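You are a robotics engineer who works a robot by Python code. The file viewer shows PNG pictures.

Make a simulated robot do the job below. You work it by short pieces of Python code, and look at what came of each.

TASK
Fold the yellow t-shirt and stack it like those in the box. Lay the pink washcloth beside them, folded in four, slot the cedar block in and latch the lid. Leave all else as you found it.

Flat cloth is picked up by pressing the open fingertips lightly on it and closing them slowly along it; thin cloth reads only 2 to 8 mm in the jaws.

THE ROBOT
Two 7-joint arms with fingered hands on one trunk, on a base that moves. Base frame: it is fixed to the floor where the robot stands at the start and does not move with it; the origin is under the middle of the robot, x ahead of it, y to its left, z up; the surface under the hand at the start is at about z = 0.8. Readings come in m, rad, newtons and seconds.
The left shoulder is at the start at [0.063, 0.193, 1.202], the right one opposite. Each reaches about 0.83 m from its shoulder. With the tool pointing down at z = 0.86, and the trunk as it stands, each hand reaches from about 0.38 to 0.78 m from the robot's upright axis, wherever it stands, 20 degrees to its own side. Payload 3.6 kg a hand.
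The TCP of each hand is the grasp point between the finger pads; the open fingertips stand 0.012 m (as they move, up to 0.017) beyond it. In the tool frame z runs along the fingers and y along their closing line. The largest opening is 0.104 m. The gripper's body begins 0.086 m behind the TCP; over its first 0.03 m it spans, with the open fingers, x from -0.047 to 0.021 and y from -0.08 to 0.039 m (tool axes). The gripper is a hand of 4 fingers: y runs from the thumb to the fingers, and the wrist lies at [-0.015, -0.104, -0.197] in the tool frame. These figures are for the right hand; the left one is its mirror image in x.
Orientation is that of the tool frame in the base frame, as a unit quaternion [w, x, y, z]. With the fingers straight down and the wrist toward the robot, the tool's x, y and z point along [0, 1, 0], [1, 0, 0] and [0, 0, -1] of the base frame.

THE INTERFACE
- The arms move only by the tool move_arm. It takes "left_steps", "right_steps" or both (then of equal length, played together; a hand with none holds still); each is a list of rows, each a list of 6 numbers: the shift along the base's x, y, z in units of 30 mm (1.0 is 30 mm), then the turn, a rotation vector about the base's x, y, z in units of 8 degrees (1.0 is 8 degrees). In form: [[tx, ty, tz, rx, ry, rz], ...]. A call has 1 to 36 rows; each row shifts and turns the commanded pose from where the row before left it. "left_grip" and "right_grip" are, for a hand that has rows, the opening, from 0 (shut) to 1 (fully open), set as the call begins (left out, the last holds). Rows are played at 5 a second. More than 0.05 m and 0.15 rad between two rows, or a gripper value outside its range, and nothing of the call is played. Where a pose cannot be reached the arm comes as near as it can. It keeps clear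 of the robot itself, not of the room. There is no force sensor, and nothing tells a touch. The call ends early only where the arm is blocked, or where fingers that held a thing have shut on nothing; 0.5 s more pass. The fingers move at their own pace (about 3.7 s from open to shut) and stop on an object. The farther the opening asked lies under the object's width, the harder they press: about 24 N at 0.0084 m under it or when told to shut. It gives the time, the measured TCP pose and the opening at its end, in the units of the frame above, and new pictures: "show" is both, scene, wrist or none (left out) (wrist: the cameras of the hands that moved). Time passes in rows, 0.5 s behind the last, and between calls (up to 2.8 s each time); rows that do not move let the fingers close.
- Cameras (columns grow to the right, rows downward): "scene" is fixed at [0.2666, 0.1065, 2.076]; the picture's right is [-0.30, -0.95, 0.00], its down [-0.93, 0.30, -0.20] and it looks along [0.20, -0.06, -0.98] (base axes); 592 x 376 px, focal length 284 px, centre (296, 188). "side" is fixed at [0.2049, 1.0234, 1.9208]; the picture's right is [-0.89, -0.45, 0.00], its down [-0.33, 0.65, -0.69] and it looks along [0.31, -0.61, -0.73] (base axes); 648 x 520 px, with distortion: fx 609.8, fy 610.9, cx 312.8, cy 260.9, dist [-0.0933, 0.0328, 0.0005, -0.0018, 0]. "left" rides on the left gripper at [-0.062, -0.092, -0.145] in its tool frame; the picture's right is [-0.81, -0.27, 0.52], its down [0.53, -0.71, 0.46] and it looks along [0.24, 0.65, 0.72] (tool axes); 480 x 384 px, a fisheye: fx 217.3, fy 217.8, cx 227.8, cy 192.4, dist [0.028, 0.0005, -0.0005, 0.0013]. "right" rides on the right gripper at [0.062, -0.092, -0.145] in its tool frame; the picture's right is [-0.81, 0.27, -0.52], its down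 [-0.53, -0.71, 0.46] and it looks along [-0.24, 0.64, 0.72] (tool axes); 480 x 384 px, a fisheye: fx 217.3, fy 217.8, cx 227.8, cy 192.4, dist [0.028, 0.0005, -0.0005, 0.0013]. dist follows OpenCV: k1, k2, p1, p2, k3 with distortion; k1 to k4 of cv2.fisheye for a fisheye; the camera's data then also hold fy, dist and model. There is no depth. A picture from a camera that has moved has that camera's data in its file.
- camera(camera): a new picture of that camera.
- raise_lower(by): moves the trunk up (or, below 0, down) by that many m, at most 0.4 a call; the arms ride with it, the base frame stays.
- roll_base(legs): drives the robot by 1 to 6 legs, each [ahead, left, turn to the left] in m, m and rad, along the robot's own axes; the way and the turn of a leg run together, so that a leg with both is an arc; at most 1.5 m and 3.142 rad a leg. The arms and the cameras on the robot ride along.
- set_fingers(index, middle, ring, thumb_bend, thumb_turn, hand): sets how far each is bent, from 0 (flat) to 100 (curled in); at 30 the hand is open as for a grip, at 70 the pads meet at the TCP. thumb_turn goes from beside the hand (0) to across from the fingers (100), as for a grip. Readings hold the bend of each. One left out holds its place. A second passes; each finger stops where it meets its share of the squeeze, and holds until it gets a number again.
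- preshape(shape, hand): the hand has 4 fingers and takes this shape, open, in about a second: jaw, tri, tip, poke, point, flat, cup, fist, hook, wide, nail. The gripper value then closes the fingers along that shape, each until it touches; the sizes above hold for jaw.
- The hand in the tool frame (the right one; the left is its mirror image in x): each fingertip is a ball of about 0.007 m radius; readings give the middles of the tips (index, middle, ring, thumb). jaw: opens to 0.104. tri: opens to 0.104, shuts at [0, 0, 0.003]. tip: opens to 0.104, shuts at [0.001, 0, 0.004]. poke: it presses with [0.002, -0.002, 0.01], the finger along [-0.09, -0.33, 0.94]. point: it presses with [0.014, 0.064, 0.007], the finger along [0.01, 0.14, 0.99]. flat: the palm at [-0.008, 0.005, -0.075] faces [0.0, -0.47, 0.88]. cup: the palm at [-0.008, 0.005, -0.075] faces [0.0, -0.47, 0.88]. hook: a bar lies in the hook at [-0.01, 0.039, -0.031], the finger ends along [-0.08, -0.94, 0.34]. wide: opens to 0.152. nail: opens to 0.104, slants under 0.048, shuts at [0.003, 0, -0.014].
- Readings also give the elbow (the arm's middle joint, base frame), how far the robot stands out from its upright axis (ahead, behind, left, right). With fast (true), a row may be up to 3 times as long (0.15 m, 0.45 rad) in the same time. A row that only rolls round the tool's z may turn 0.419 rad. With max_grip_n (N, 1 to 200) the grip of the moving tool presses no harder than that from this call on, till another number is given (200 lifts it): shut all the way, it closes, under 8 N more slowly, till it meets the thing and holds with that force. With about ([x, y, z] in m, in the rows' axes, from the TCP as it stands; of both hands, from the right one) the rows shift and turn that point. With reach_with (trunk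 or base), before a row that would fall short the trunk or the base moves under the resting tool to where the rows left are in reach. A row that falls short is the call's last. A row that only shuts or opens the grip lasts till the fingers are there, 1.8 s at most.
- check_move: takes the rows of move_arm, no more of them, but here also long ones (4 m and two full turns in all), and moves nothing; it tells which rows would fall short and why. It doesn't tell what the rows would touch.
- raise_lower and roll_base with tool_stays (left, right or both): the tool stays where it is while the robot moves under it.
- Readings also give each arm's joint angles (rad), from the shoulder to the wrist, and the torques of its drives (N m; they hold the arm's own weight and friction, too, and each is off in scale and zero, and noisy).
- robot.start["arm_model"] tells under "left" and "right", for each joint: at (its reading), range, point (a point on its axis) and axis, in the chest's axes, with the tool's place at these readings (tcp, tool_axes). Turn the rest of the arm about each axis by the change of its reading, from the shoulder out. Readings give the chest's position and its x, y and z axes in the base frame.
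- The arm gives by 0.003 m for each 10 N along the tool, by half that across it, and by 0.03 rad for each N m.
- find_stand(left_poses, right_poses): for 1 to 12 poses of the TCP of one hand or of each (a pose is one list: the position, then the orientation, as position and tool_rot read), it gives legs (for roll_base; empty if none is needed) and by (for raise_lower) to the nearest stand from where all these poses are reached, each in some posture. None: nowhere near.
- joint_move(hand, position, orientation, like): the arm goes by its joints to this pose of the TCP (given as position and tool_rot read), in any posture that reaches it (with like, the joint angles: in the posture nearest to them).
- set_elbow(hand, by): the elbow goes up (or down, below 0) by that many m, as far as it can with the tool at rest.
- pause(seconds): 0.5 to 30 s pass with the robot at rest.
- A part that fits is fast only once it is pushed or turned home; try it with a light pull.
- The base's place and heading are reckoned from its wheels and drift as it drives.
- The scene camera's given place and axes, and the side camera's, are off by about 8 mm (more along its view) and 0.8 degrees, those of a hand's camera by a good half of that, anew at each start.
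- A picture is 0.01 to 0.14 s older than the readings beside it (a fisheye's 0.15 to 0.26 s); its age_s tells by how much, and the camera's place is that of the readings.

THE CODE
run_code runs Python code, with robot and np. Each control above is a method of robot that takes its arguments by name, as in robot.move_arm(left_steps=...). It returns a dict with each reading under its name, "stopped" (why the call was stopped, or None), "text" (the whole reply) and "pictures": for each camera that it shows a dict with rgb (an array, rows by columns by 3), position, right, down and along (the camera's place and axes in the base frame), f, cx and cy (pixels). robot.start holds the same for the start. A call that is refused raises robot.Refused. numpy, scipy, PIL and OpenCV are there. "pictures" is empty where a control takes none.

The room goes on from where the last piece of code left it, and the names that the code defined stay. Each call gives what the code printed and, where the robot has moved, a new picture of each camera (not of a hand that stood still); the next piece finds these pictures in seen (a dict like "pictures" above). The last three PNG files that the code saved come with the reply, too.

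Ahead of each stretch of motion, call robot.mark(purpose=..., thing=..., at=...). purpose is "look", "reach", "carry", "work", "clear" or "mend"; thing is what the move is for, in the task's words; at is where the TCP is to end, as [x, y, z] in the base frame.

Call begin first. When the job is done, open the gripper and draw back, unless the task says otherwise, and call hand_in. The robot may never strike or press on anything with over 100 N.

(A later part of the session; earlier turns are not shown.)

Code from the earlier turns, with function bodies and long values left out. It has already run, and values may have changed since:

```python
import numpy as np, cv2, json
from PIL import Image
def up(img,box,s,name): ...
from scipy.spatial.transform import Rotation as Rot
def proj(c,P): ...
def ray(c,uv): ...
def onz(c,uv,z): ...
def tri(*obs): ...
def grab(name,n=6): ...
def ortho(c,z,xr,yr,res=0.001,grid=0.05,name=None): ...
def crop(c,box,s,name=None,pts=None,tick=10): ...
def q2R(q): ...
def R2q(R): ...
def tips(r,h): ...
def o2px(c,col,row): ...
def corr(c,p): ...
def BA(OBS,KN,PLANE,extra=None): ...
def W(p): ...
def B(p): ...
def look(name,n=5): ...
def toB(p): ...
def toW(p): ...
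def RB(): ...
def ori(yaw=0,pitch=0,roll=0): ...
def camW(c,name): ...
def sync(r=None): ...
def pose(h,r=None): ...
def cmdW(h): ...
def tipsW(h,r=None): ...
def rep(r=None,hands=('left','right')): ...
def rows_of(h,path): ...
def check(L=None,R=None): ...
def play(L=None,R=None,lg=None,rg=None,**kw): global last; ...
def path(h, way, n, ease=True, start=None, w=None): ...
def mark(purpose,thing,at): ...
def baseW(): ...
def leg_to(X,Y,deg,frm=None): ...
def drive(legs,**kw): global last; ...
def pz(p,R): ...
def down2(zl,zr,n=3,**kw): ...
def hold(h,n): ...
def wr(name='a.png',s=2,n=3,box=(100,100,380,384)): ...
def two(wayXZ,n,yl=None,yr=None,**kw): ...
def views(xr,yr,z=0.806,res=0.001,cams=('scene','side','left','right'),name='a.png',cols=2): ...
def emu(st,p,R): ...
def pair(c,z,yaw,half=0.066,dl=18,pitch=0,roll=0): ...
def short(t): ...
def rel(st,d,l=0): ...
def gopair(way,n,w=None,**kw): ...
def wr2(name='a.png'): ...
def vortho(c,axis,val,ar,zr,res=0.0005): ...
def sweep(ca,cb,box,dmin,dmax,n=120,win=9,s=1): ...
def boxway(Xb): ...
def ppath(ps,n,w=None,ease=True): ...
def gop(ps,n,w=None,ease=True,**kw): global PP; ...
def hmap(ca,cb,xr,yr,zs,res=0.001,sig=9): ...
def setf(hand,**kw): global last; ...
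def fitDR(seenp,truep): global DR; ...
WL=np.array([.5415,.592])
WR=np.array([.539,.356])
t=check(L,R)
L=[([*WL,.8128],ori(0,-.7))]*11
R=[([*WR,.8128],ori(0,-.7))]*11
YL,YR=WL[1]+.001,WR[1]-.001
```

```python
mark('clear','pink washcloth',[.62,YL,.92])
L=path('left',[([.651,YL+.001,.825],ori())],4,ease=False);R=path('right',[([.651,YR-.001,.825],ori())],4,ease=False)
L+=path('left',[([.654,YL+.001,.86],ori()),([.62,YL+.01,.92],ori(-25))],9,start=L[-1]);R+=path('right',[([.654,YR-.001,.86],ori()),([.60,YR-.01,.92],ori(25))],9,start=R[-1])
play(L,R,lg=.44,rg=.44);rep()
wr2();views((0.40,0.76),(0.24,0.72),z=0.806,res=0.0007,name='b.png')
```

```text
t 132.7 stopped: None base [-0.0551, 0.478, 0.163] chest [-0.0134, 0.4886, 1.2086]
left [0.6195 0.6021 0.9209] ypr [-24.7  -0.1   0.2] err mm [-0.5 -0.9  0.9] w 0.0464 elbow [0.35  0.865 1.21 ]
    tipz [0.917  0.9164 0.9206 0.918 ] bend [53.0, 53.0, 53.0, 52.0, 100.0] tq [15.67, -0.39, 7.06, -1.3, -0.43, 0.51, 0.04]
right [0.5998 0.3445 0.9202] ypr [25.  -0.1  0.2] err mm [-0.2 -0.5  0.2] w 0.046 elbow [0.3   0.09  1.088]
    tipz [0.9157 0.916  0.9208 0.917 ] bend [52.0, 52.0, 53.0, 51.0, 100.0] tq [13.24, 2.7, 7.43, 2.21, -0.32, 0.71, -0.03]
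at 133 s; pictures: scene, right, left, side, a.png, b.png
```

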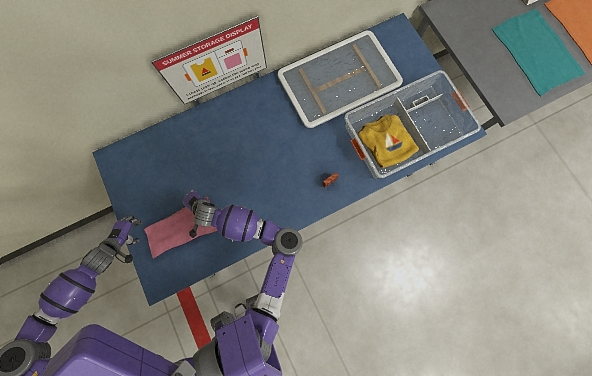

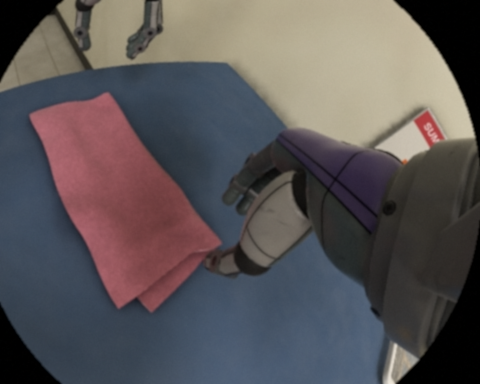

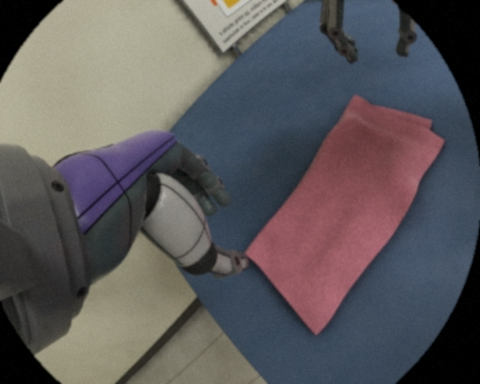

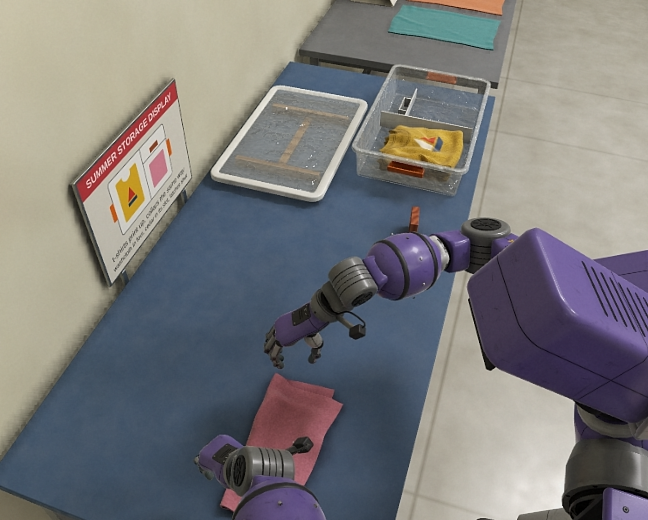

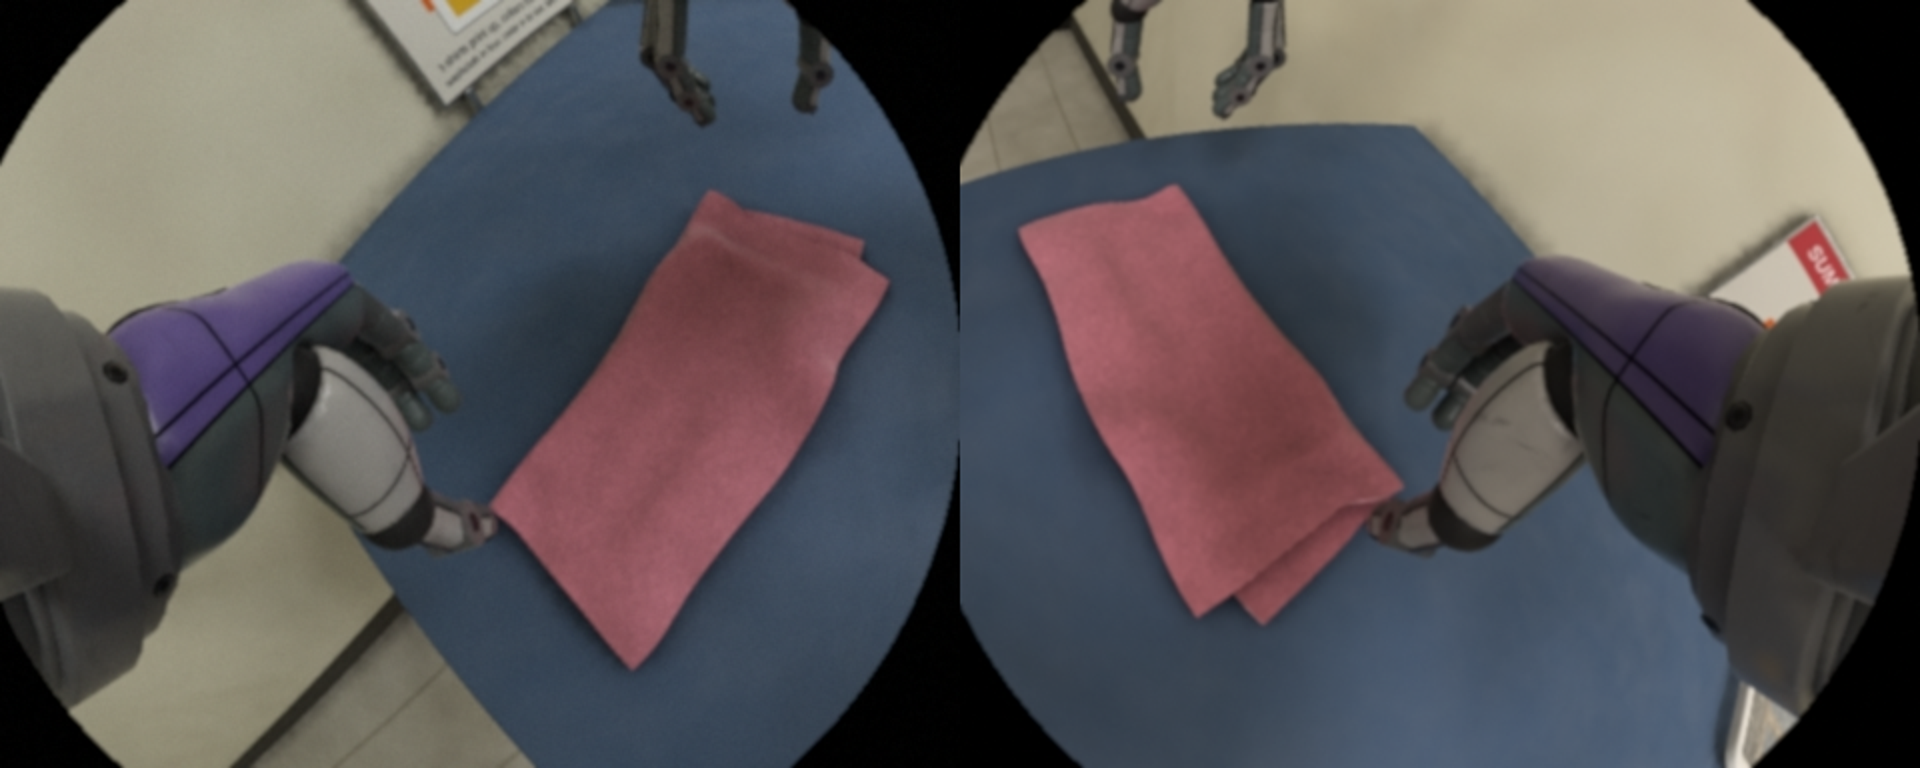

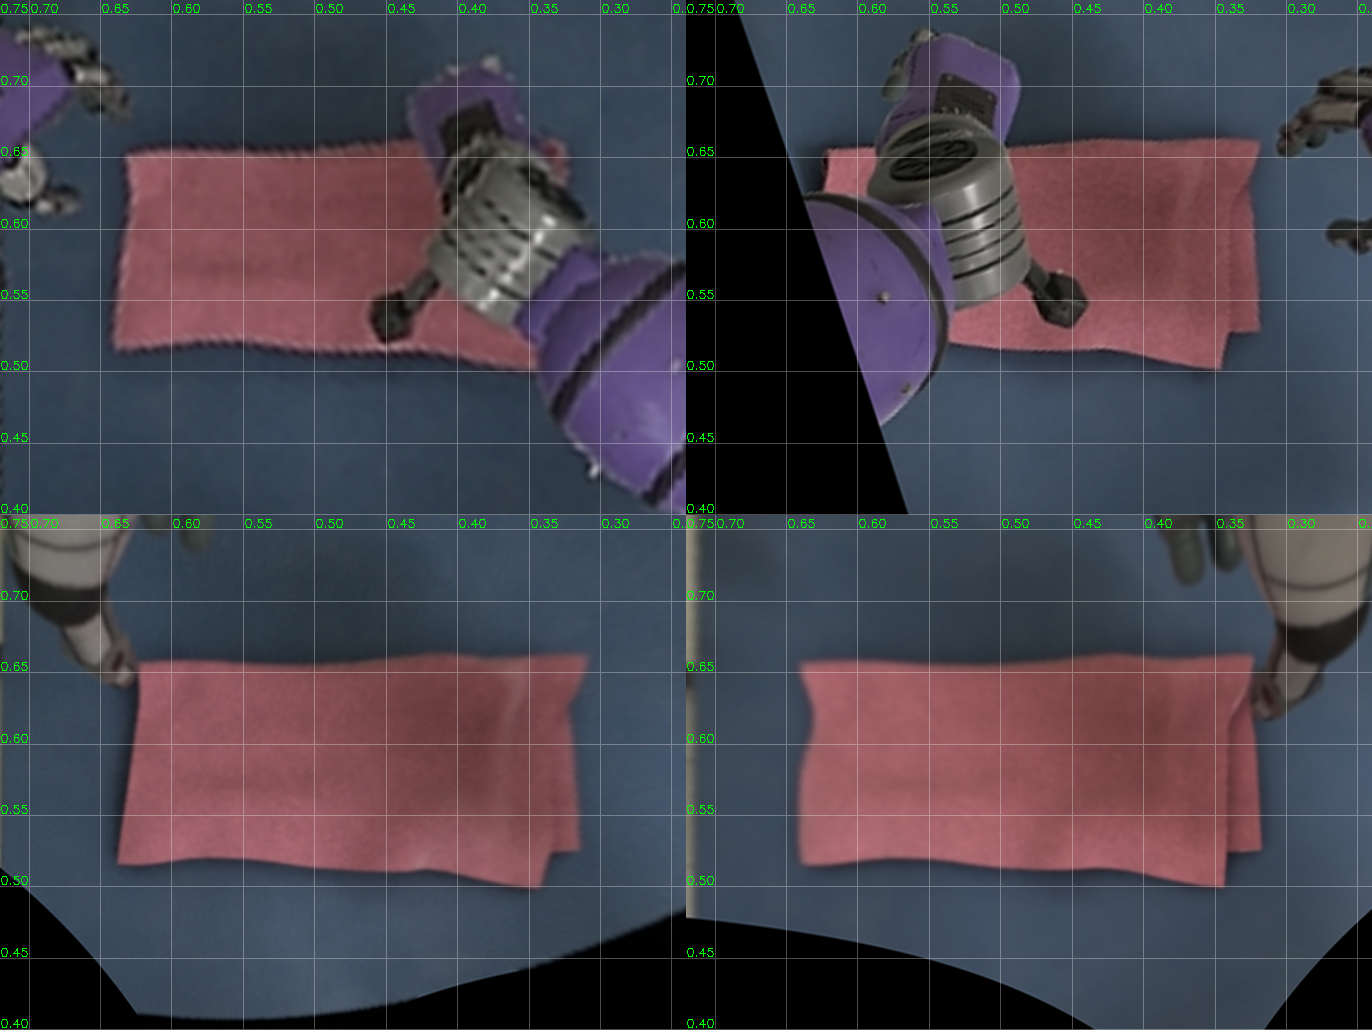

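```python
def face(c,z,half=0.046,tilt=0,tp=0.9):
    # left hand far, right hand near; tilt: both turned about X
    Rx=Rot.from_rotvec([np.radians(tilt),0,0])
    return (np.array([c[0]+half,c[1],z]),Rx*ori(-90,-tp)),(np.array([c[0]-half,c[1],z]),Rx*ori(90,-tp))
CW=(0.5875,0.480)
a,b=face(CW,.817)
L=path('left',[([.635,.53,.90],ori(-70)),([a[0][0],a[0][1],.855],a[1]),([a[0][0],a[0][1],.83],a[1]),a],16,w=[5,3,2,2.2])
R=path('right',[([.548,.43,.90],ori(70)),([b[0][0],b[0][1],.855],b[1]),([b[0][0],b[0][1],.83],b[1]),b],16,w=[5,3,2,2.2])
t=check(L,R);print(short(t))
bw=baseW();stNow=(bw[0],bw[1],np.degrees(bw[2]))
for Xb in (0.0,-0.05):
    stC=(Xb,-0.765,0)
    seq=[(stNow,face(CW,.817)),(stNow,face(CW,1.08)),(stC,face((.495,-.83),1.08)),(stC,face((.495,-.83),.95)),(stC,face((.495,-.705),.825))]
    print(short(check([L[6]]+[emu(s,*ab[0]) for s,ab in seq],[R[6]]+[emu(s,*ab[1]) for s,ab in seq])))
```

```text
every row is in reach
every row is in reach
every row is in reach
at 133 s; pictures: scene, side
```

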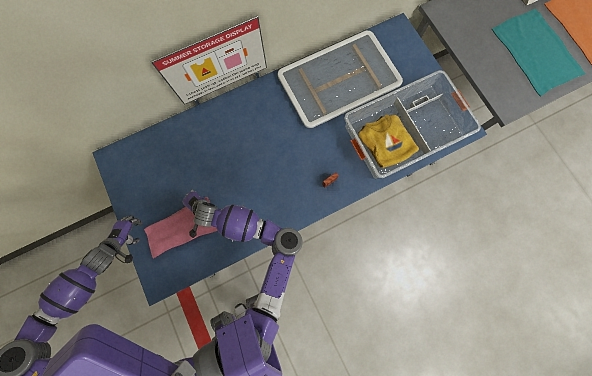

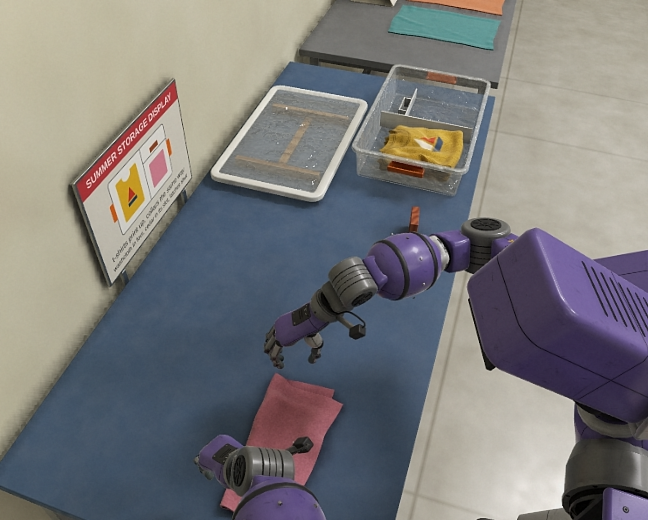

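```python
mark('reach','pink washcloth',b[0])
play(L,R,lg=.42,rg=.42);rep();print(tipsW('left'),tipsW('right'))
wr2()
```

```text
Traceback (most recent call last):
  File "code55", line 3, in <module>
    play(L,R,lg=.42,rg=.42);rep();print(tipsW('left'),tipsW('right'))
    ~~~~^^^^^^^^^^^^^^^^^^^
  File "code7", line 52, in play
    last=robot.move_arm(**kw);CMD.update(ends)
Refused: row 8 steps farther than a row can; nothing moved
at 133 s; pictures: scene, side
```

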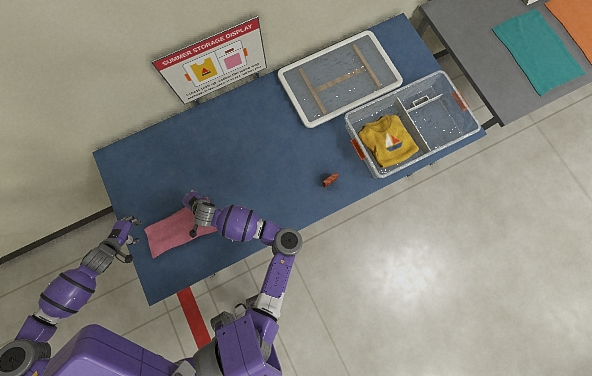

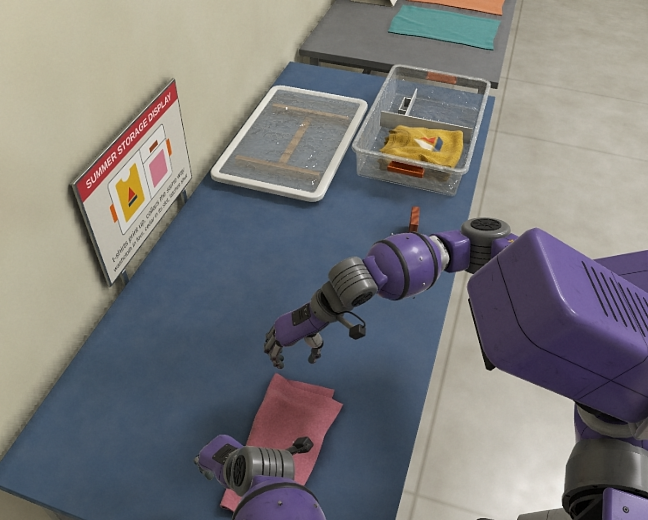

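```python
L=path('left',[([.635,.53,.90],ori(-70)),([a[0][0],a[0][1],.855],a[1]),([a[0][0],a[0][1],.83],a[1]),a],19,w=[6,3,1.8,2.2])
R=path('right',[([.548,.43,.90],ori(70)),([b[0][0],b[0][1],.855],b[1]),([b[0][0],b[0][1],.83],b[1]),b],19,w=[6,3,1.8,2.2])
t=check(L,R);print(short(t))
if t.startswith('every'): play(L,R,lg=.42,rg=.42);rep();print(tipsW('left'),tipsW('right'))
wr2()
```

```text
every row is in reach
t 137.0 stopped: None base [-0.0551, 0.478, 0.163] chest [-0.0138, 0.4886, 1.2079]
left [0.633  0.4787 0.8187] ypr [-89.8  -0.9  -0.1] err mm [-0.5 -1.3  1.7] w 0.0437 elbow [0.39  0.689 1.097]
    tipz [0.8145 0.8146 0.8186 0.8145] bend [53.0, 54.0, 53.0, 52.0, 100.0] tq [16.66, -0.64, 3.01, 0.58, 0.2, 0.2, -0.02]
right [0.5414 0.4801 0.8198] ypr [89.9 -0.9 -0.2] err mm [-0.1  0.1  2.8] w 0.0425 elbow [0.342 0.181 1.045]
    tipz [0.8167 0.8167 0.8211 0.8163] bend [53.0, 54.0, 53.0, 55.0, 100.0] tq [12.66, 1.95, 5.07, 2.01, -0.04, 0.35, -0.12]
[[0.6271 0.4496 0.8145]
 [0.6439 0.4491 0.8146]
 [0.6606 0.4495 0.8186]
 [0.6332 0.5091 0.8145]] [[0.5353 0.5086 0.8167]
 [0.5528 0.5084 0.8167]
 [0.5693 0.509  0.8211]
 [0.5414 0.4499 0.8163]]
at 137 s; pictures: scene, right, left, side, a.png
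```

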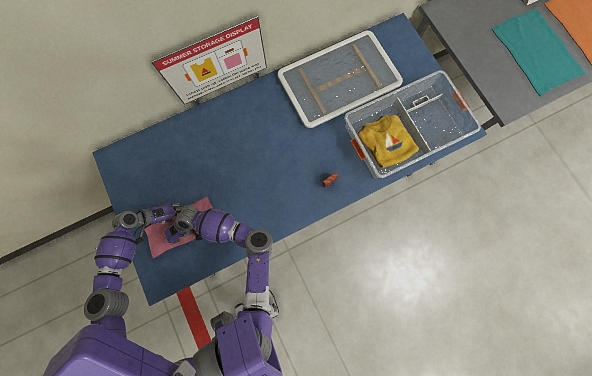

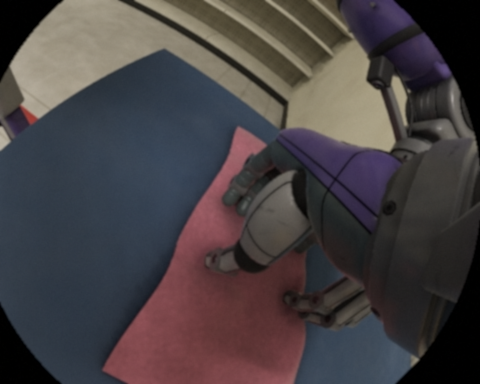

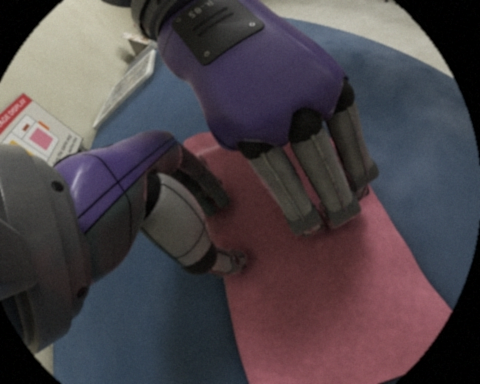

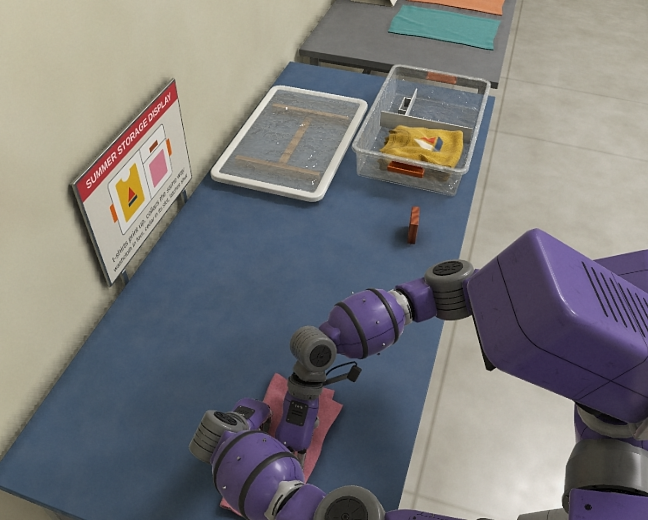

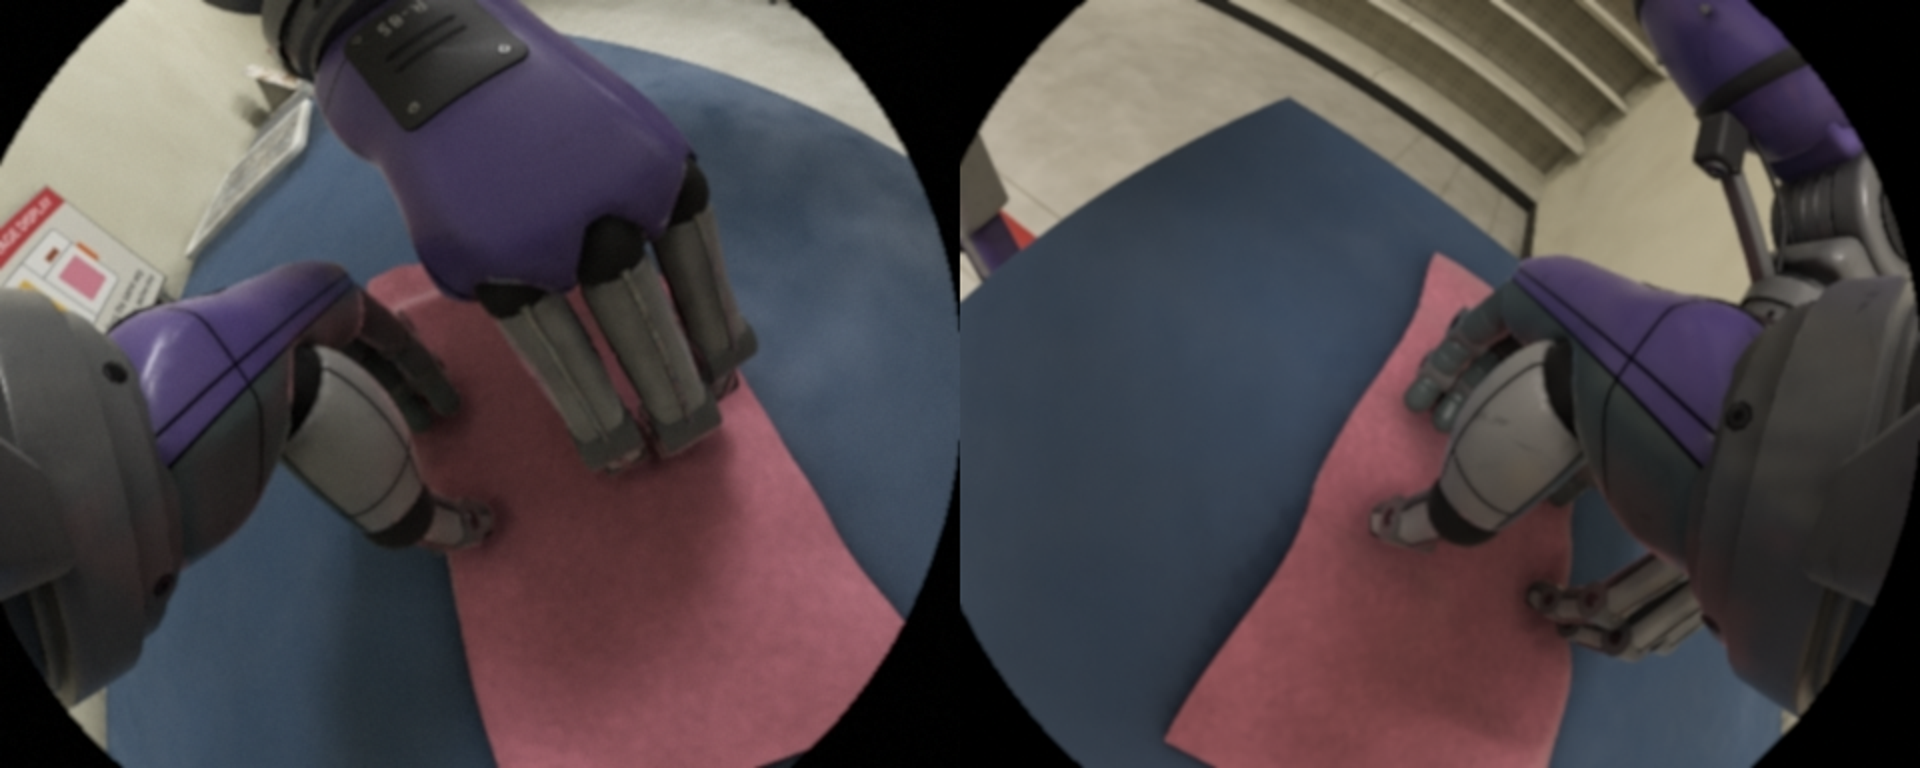

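```python
cr=look('right',16);cs=look('side',12);csn=look('scene',12)
im=crop(cr,(90,110,290,384),5,tick=0).astype(float);Image.fromarray(np.clip(im*1.6,0,255).astype(np.uint8)).save('a.png')
crop(cs,(220,360,360,520),6,'b.png',tick=0)
ims=[ortho(c,0.806,(0.46,0.70),(0.28,0.68),0.0005,grid=0.02) for c in (cr,csn)];Image.fromarray(np.hstack(ims)).save('c.png')
```

```text
at 137 s; pictures: a.png, b.png, c.png
```

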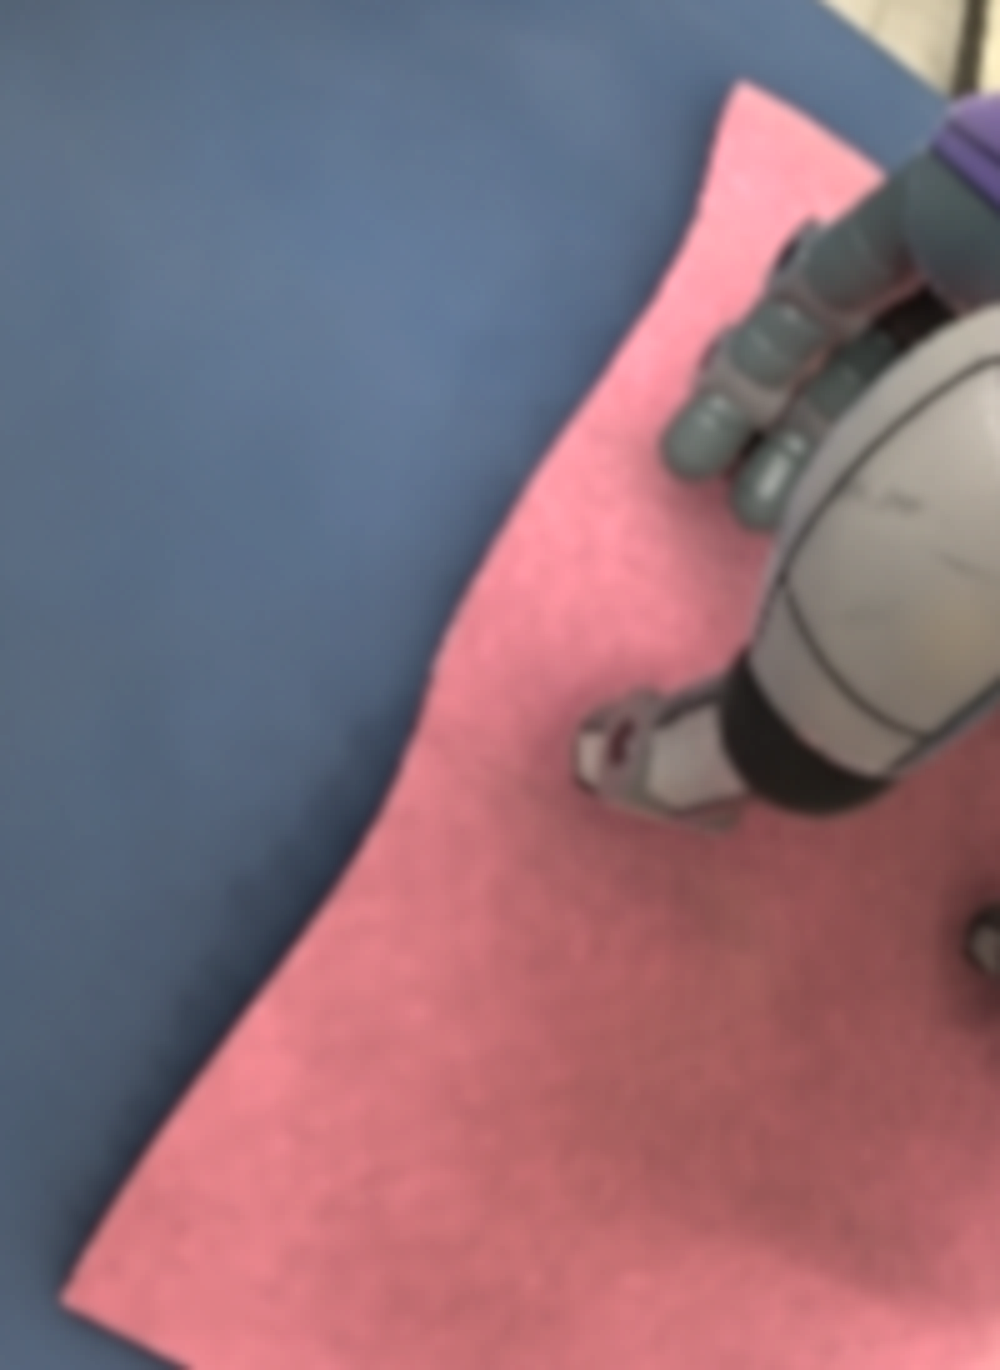

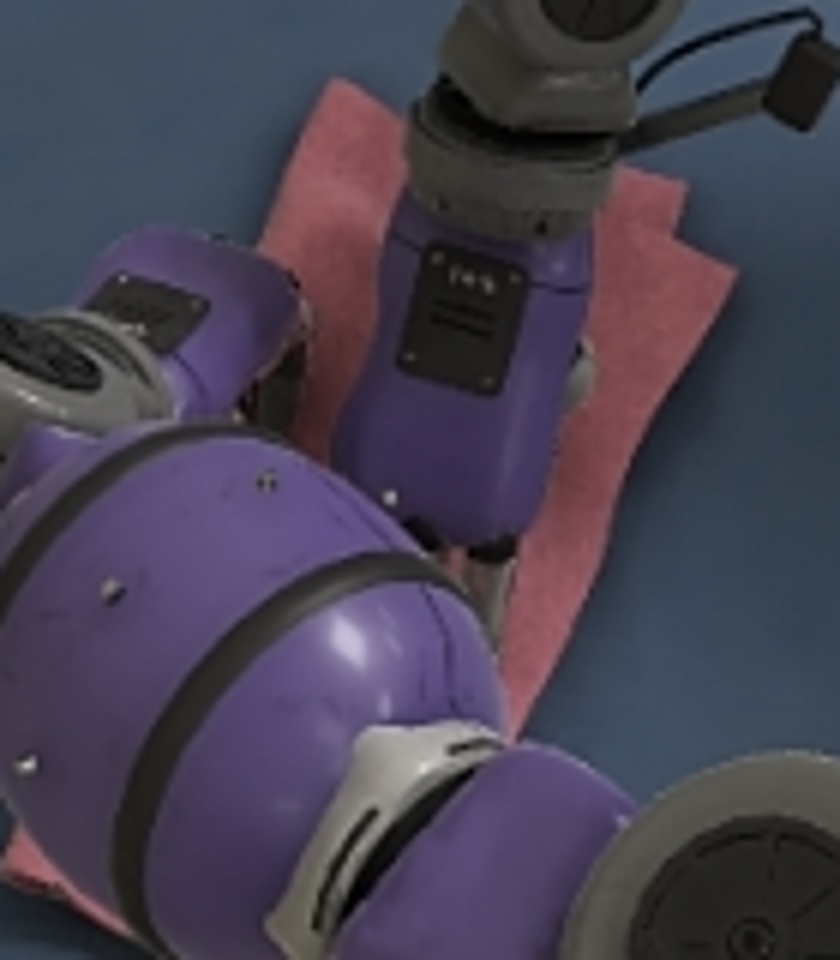

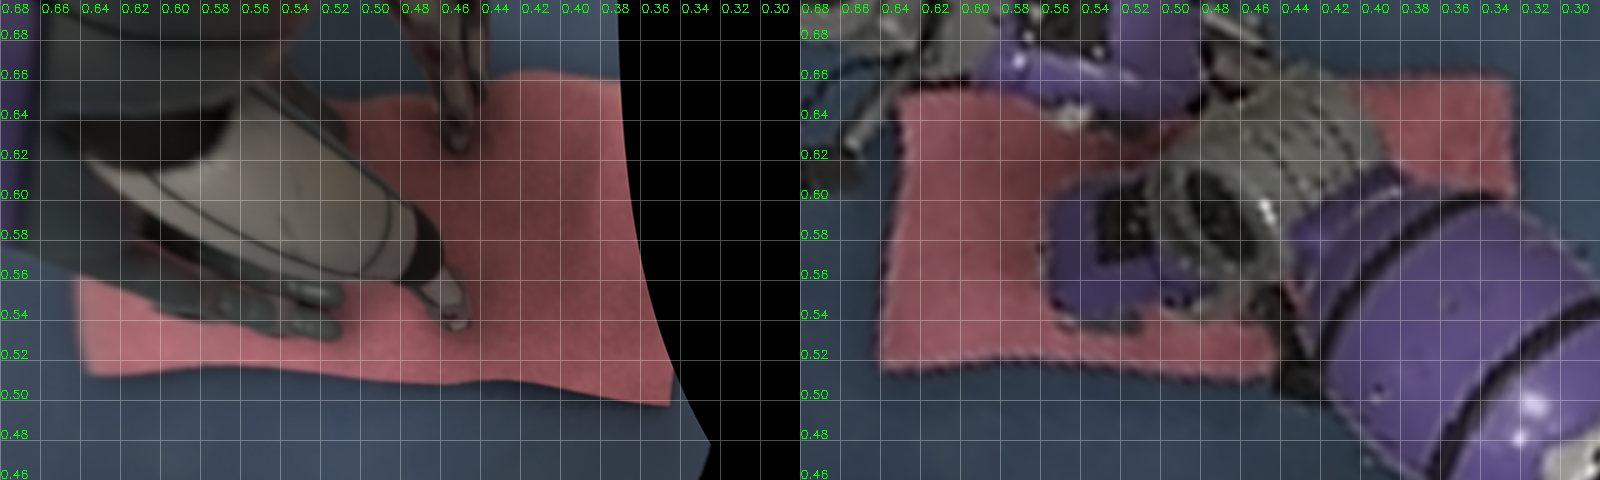

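```python
mark('work','pink washcloth',[b[0][0],b[0][1],.86])
L=[([a[0][0],a[0][1]+.001,.816],a[1])]*11;R=[([b[0][0],b[0][1],.817],b[1])]*11
play(L,R,lg=0,rg=0);rep()
wr2('b.png')
a2,b2=face(CW,.875,half=.047,tp=0)
play(path('left',[a2],7),path('right',[b2],7));rep()
wr2();crop(grab('side'),(220,340,380,520),6,'c.png',tick=0);
```

```text
t 139.9 stopped: None base [-0.0551, 0.4779, 0.163] chest [-0.014, 0.4885, 1.2079]
left [0.6329 0.4787 0.8189] ypr [-89.8  -1.1  -0.2] err mm [-0.6 -2.3  2.9] w 0.0 elbow [0.39  0.688 1.097]
    tipz [0.8144 0.8148 0.819  0.8163] bend [69.0, 70.0, 72.0, 67.0, 100.0] tq [15.55, 0.17, 2.15, -0.47, -0.51, 0.44, -0.13]
right [0.5422 0.4795 0.8199] ypr [89.9 -1.1 -0.2] err mm [ 0.7 -0.5  2.9] w 0.0 elbow [0.341 0.18  1.044]
    tipz [0.816  0.8178 0.8181 0.8167] bend [70.0, 70.0, 71.0, 67.0, 100.0] tq [12.08, 1.29, 4.63, 2.16, 0.35, -0.21, 0.04]
t 141.8 stopped: None base [-0.0551, 0.478, 0.163] chest [-0.0131, 0.4887, 1.2078]
left [0.6339 0.4785 0.8749] ypr [-89.8  -0.    0.1] err mm [-0.6 -1.5 -0.1] w 0.0 elbow [0.398 0.717 1.13 ]
    tipz [0.8704 0.8703 0.8752 0.8704] bend [68.0, 70.0, 72.0, 68.0, 100.0] tq [19.05, 0.12, 5.07, -0.69, -0.04, 0.84, -0.12]
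right [0.5408 0.4798 0.8753] ypr [89.9 -0.4  0.1] err mm [ 0.3 -0.2  0.3] w 0.0 elbow [0.349 0.172 1.066]
    tipz [0.8713 0.873  0.8732 0.8712] bend [70.0, 70.0, 71.0, 67.0, 100.0] tq [14.09, 1.19, 6.36, 3.09, 0.84, -0.06, 0.16]
at 142 s; pictures: scene, right, left, side, b.png, a.png, c.png
```

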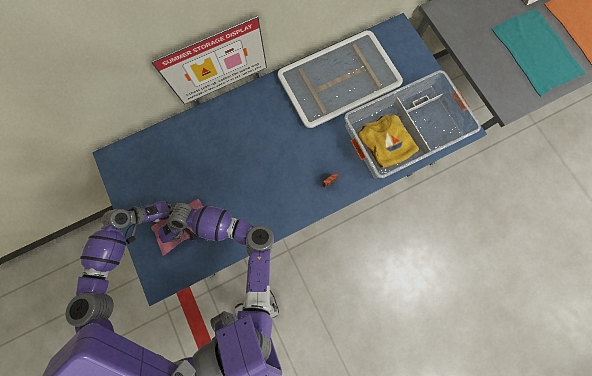

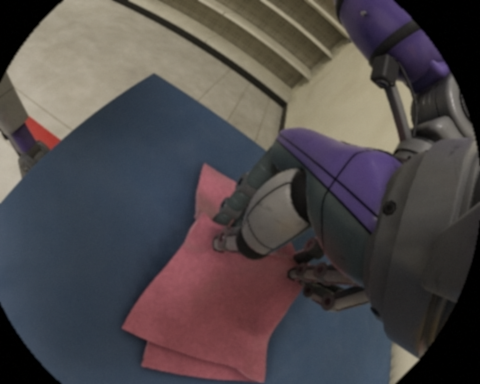

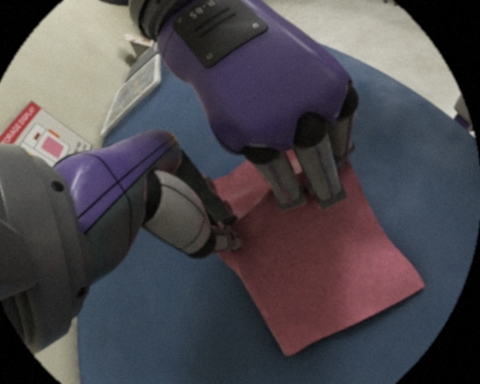

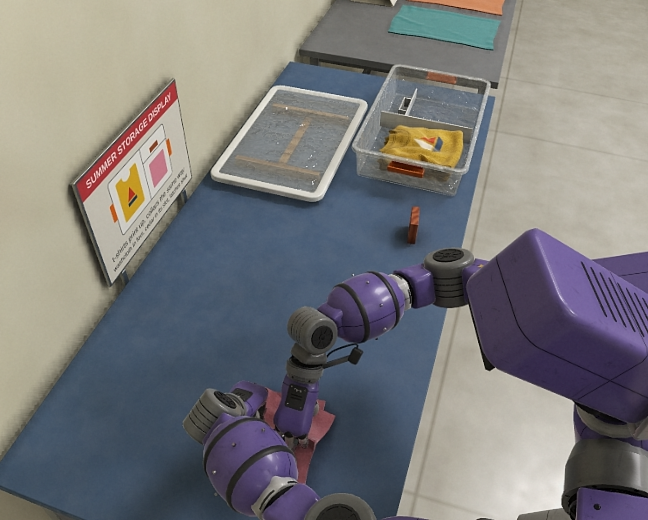

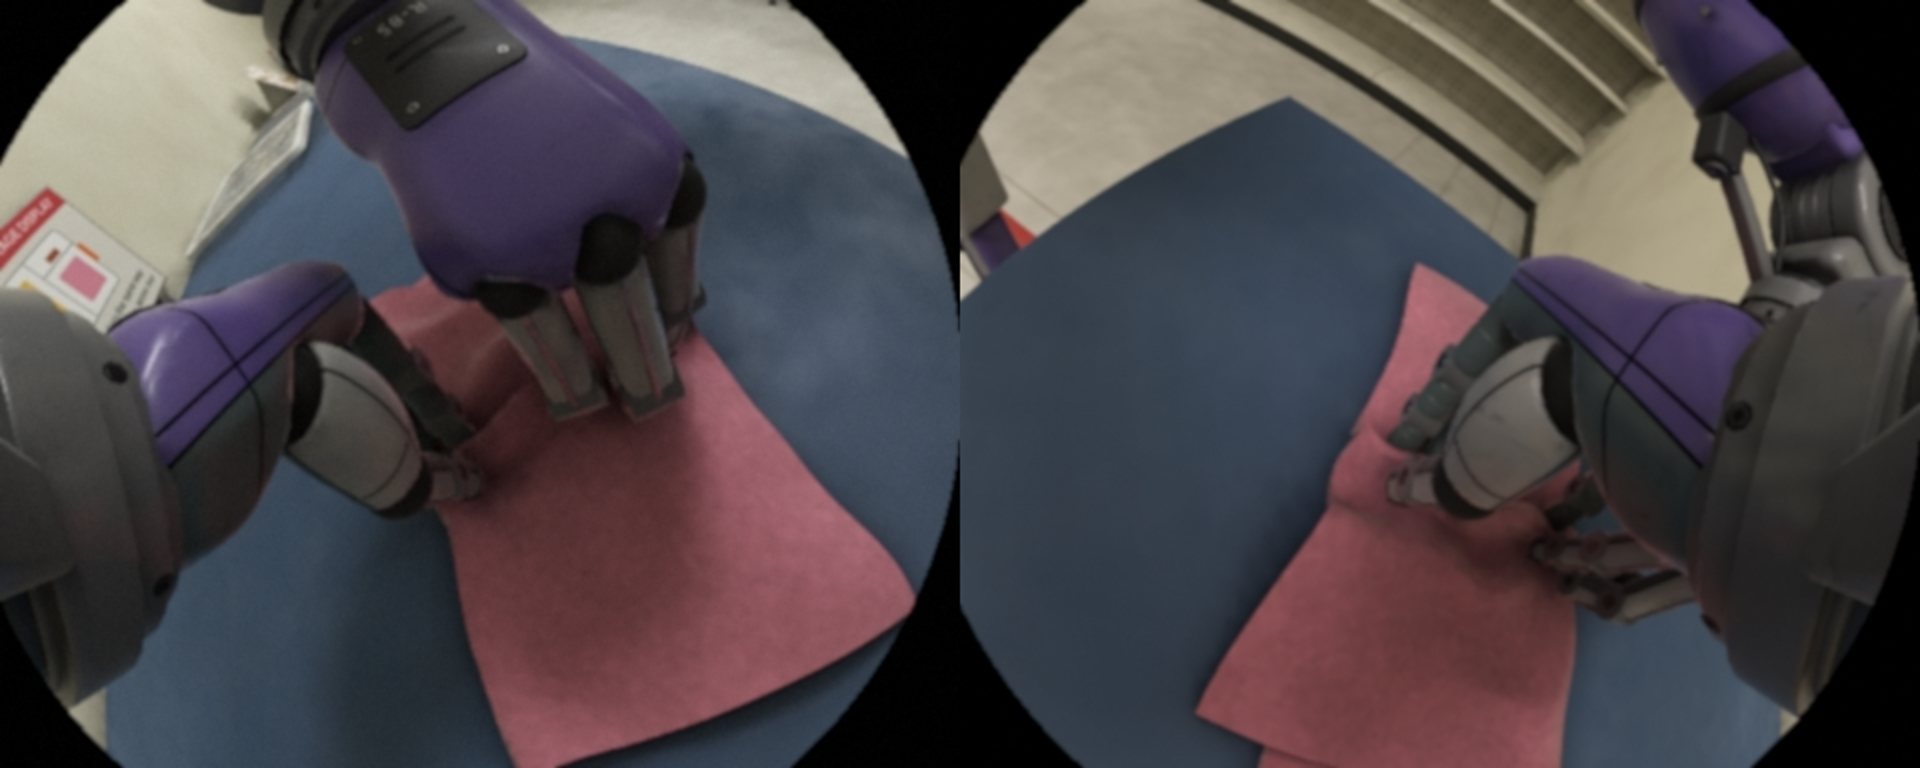

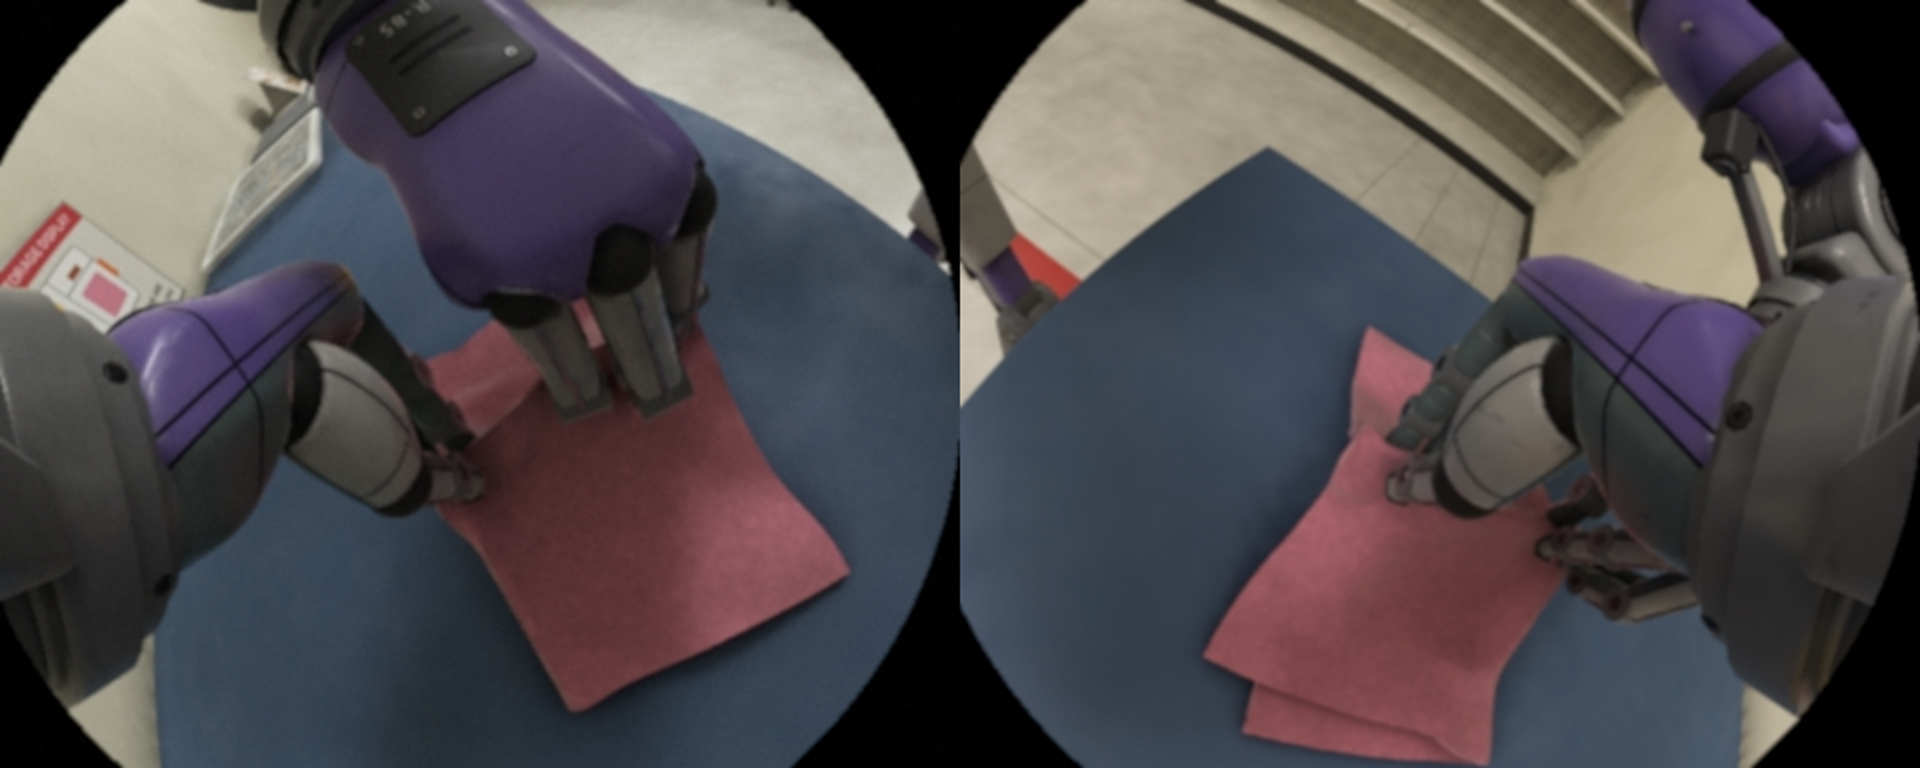

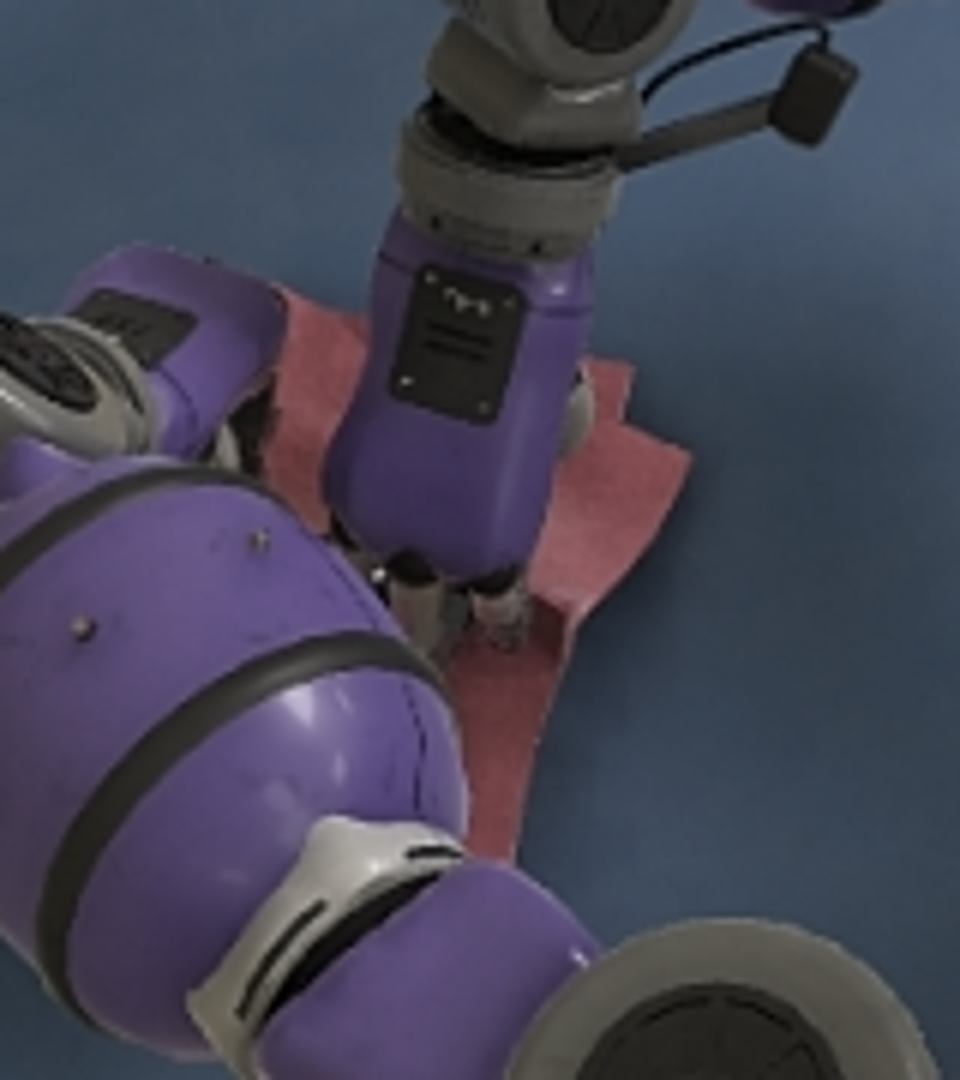

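```python
mark('carry','pink washcloth',face((.495,-.705),.825)[1][0])
def goface(way,n,w=None,**kw):
    L=path('left',[face(*v)[0] for v in way],n,w=w);R=path('right',[face(*v)[1] for v in way],n,w=w)
    t=check(L,R)
    if not t.startswith('every'): print(short(t));return False
    play(L,R,**kw);return True
goface([((.585,.48),.96,.047,0,0),((.55,.48),1.075,.047,0,0)],13);rep()
wr2();crop(grab('side'),(240,300,420,520),5,'c.png',tick=0);
```

```text
t 145.0 stopped: None base [-0.0551, 0.478, 0.163] chest [-0.0131, 0.4887, 1.2076]
left [0.5959 0.4784 1.0745] ypr [-89.8  -0.    0.1] err mm [-1.1 -1.6 -0.5] w 0.0 elbow [0.393 0.771 1.236]
    tipz [1.069  1.0699 1.0748 1.071 ] bend [68.0, 71.0, 72.0, 68.0, 100.0] tq [18.09, 0.84, 6.42, -1.39, -0.17, 0.82, -0.05]
right [0.5034 0.4793 1.0747] ypr [89.9 -0.2  0.2] err mm [ 0.4 -0.7 -0.3] w 0.0 elbow [0.37  0.153 1.157]
    tipz [1.0707 1.0724 1.074  1.0706] bend [70.0, 70.0, 71.0, 67.0, 100.0] tq [14.73, 0.08, 6.99, 1.08, 0.74, 0.28, 0.09]
at 147 s; pictures: scene, right, left, side, a.png, c.png
```

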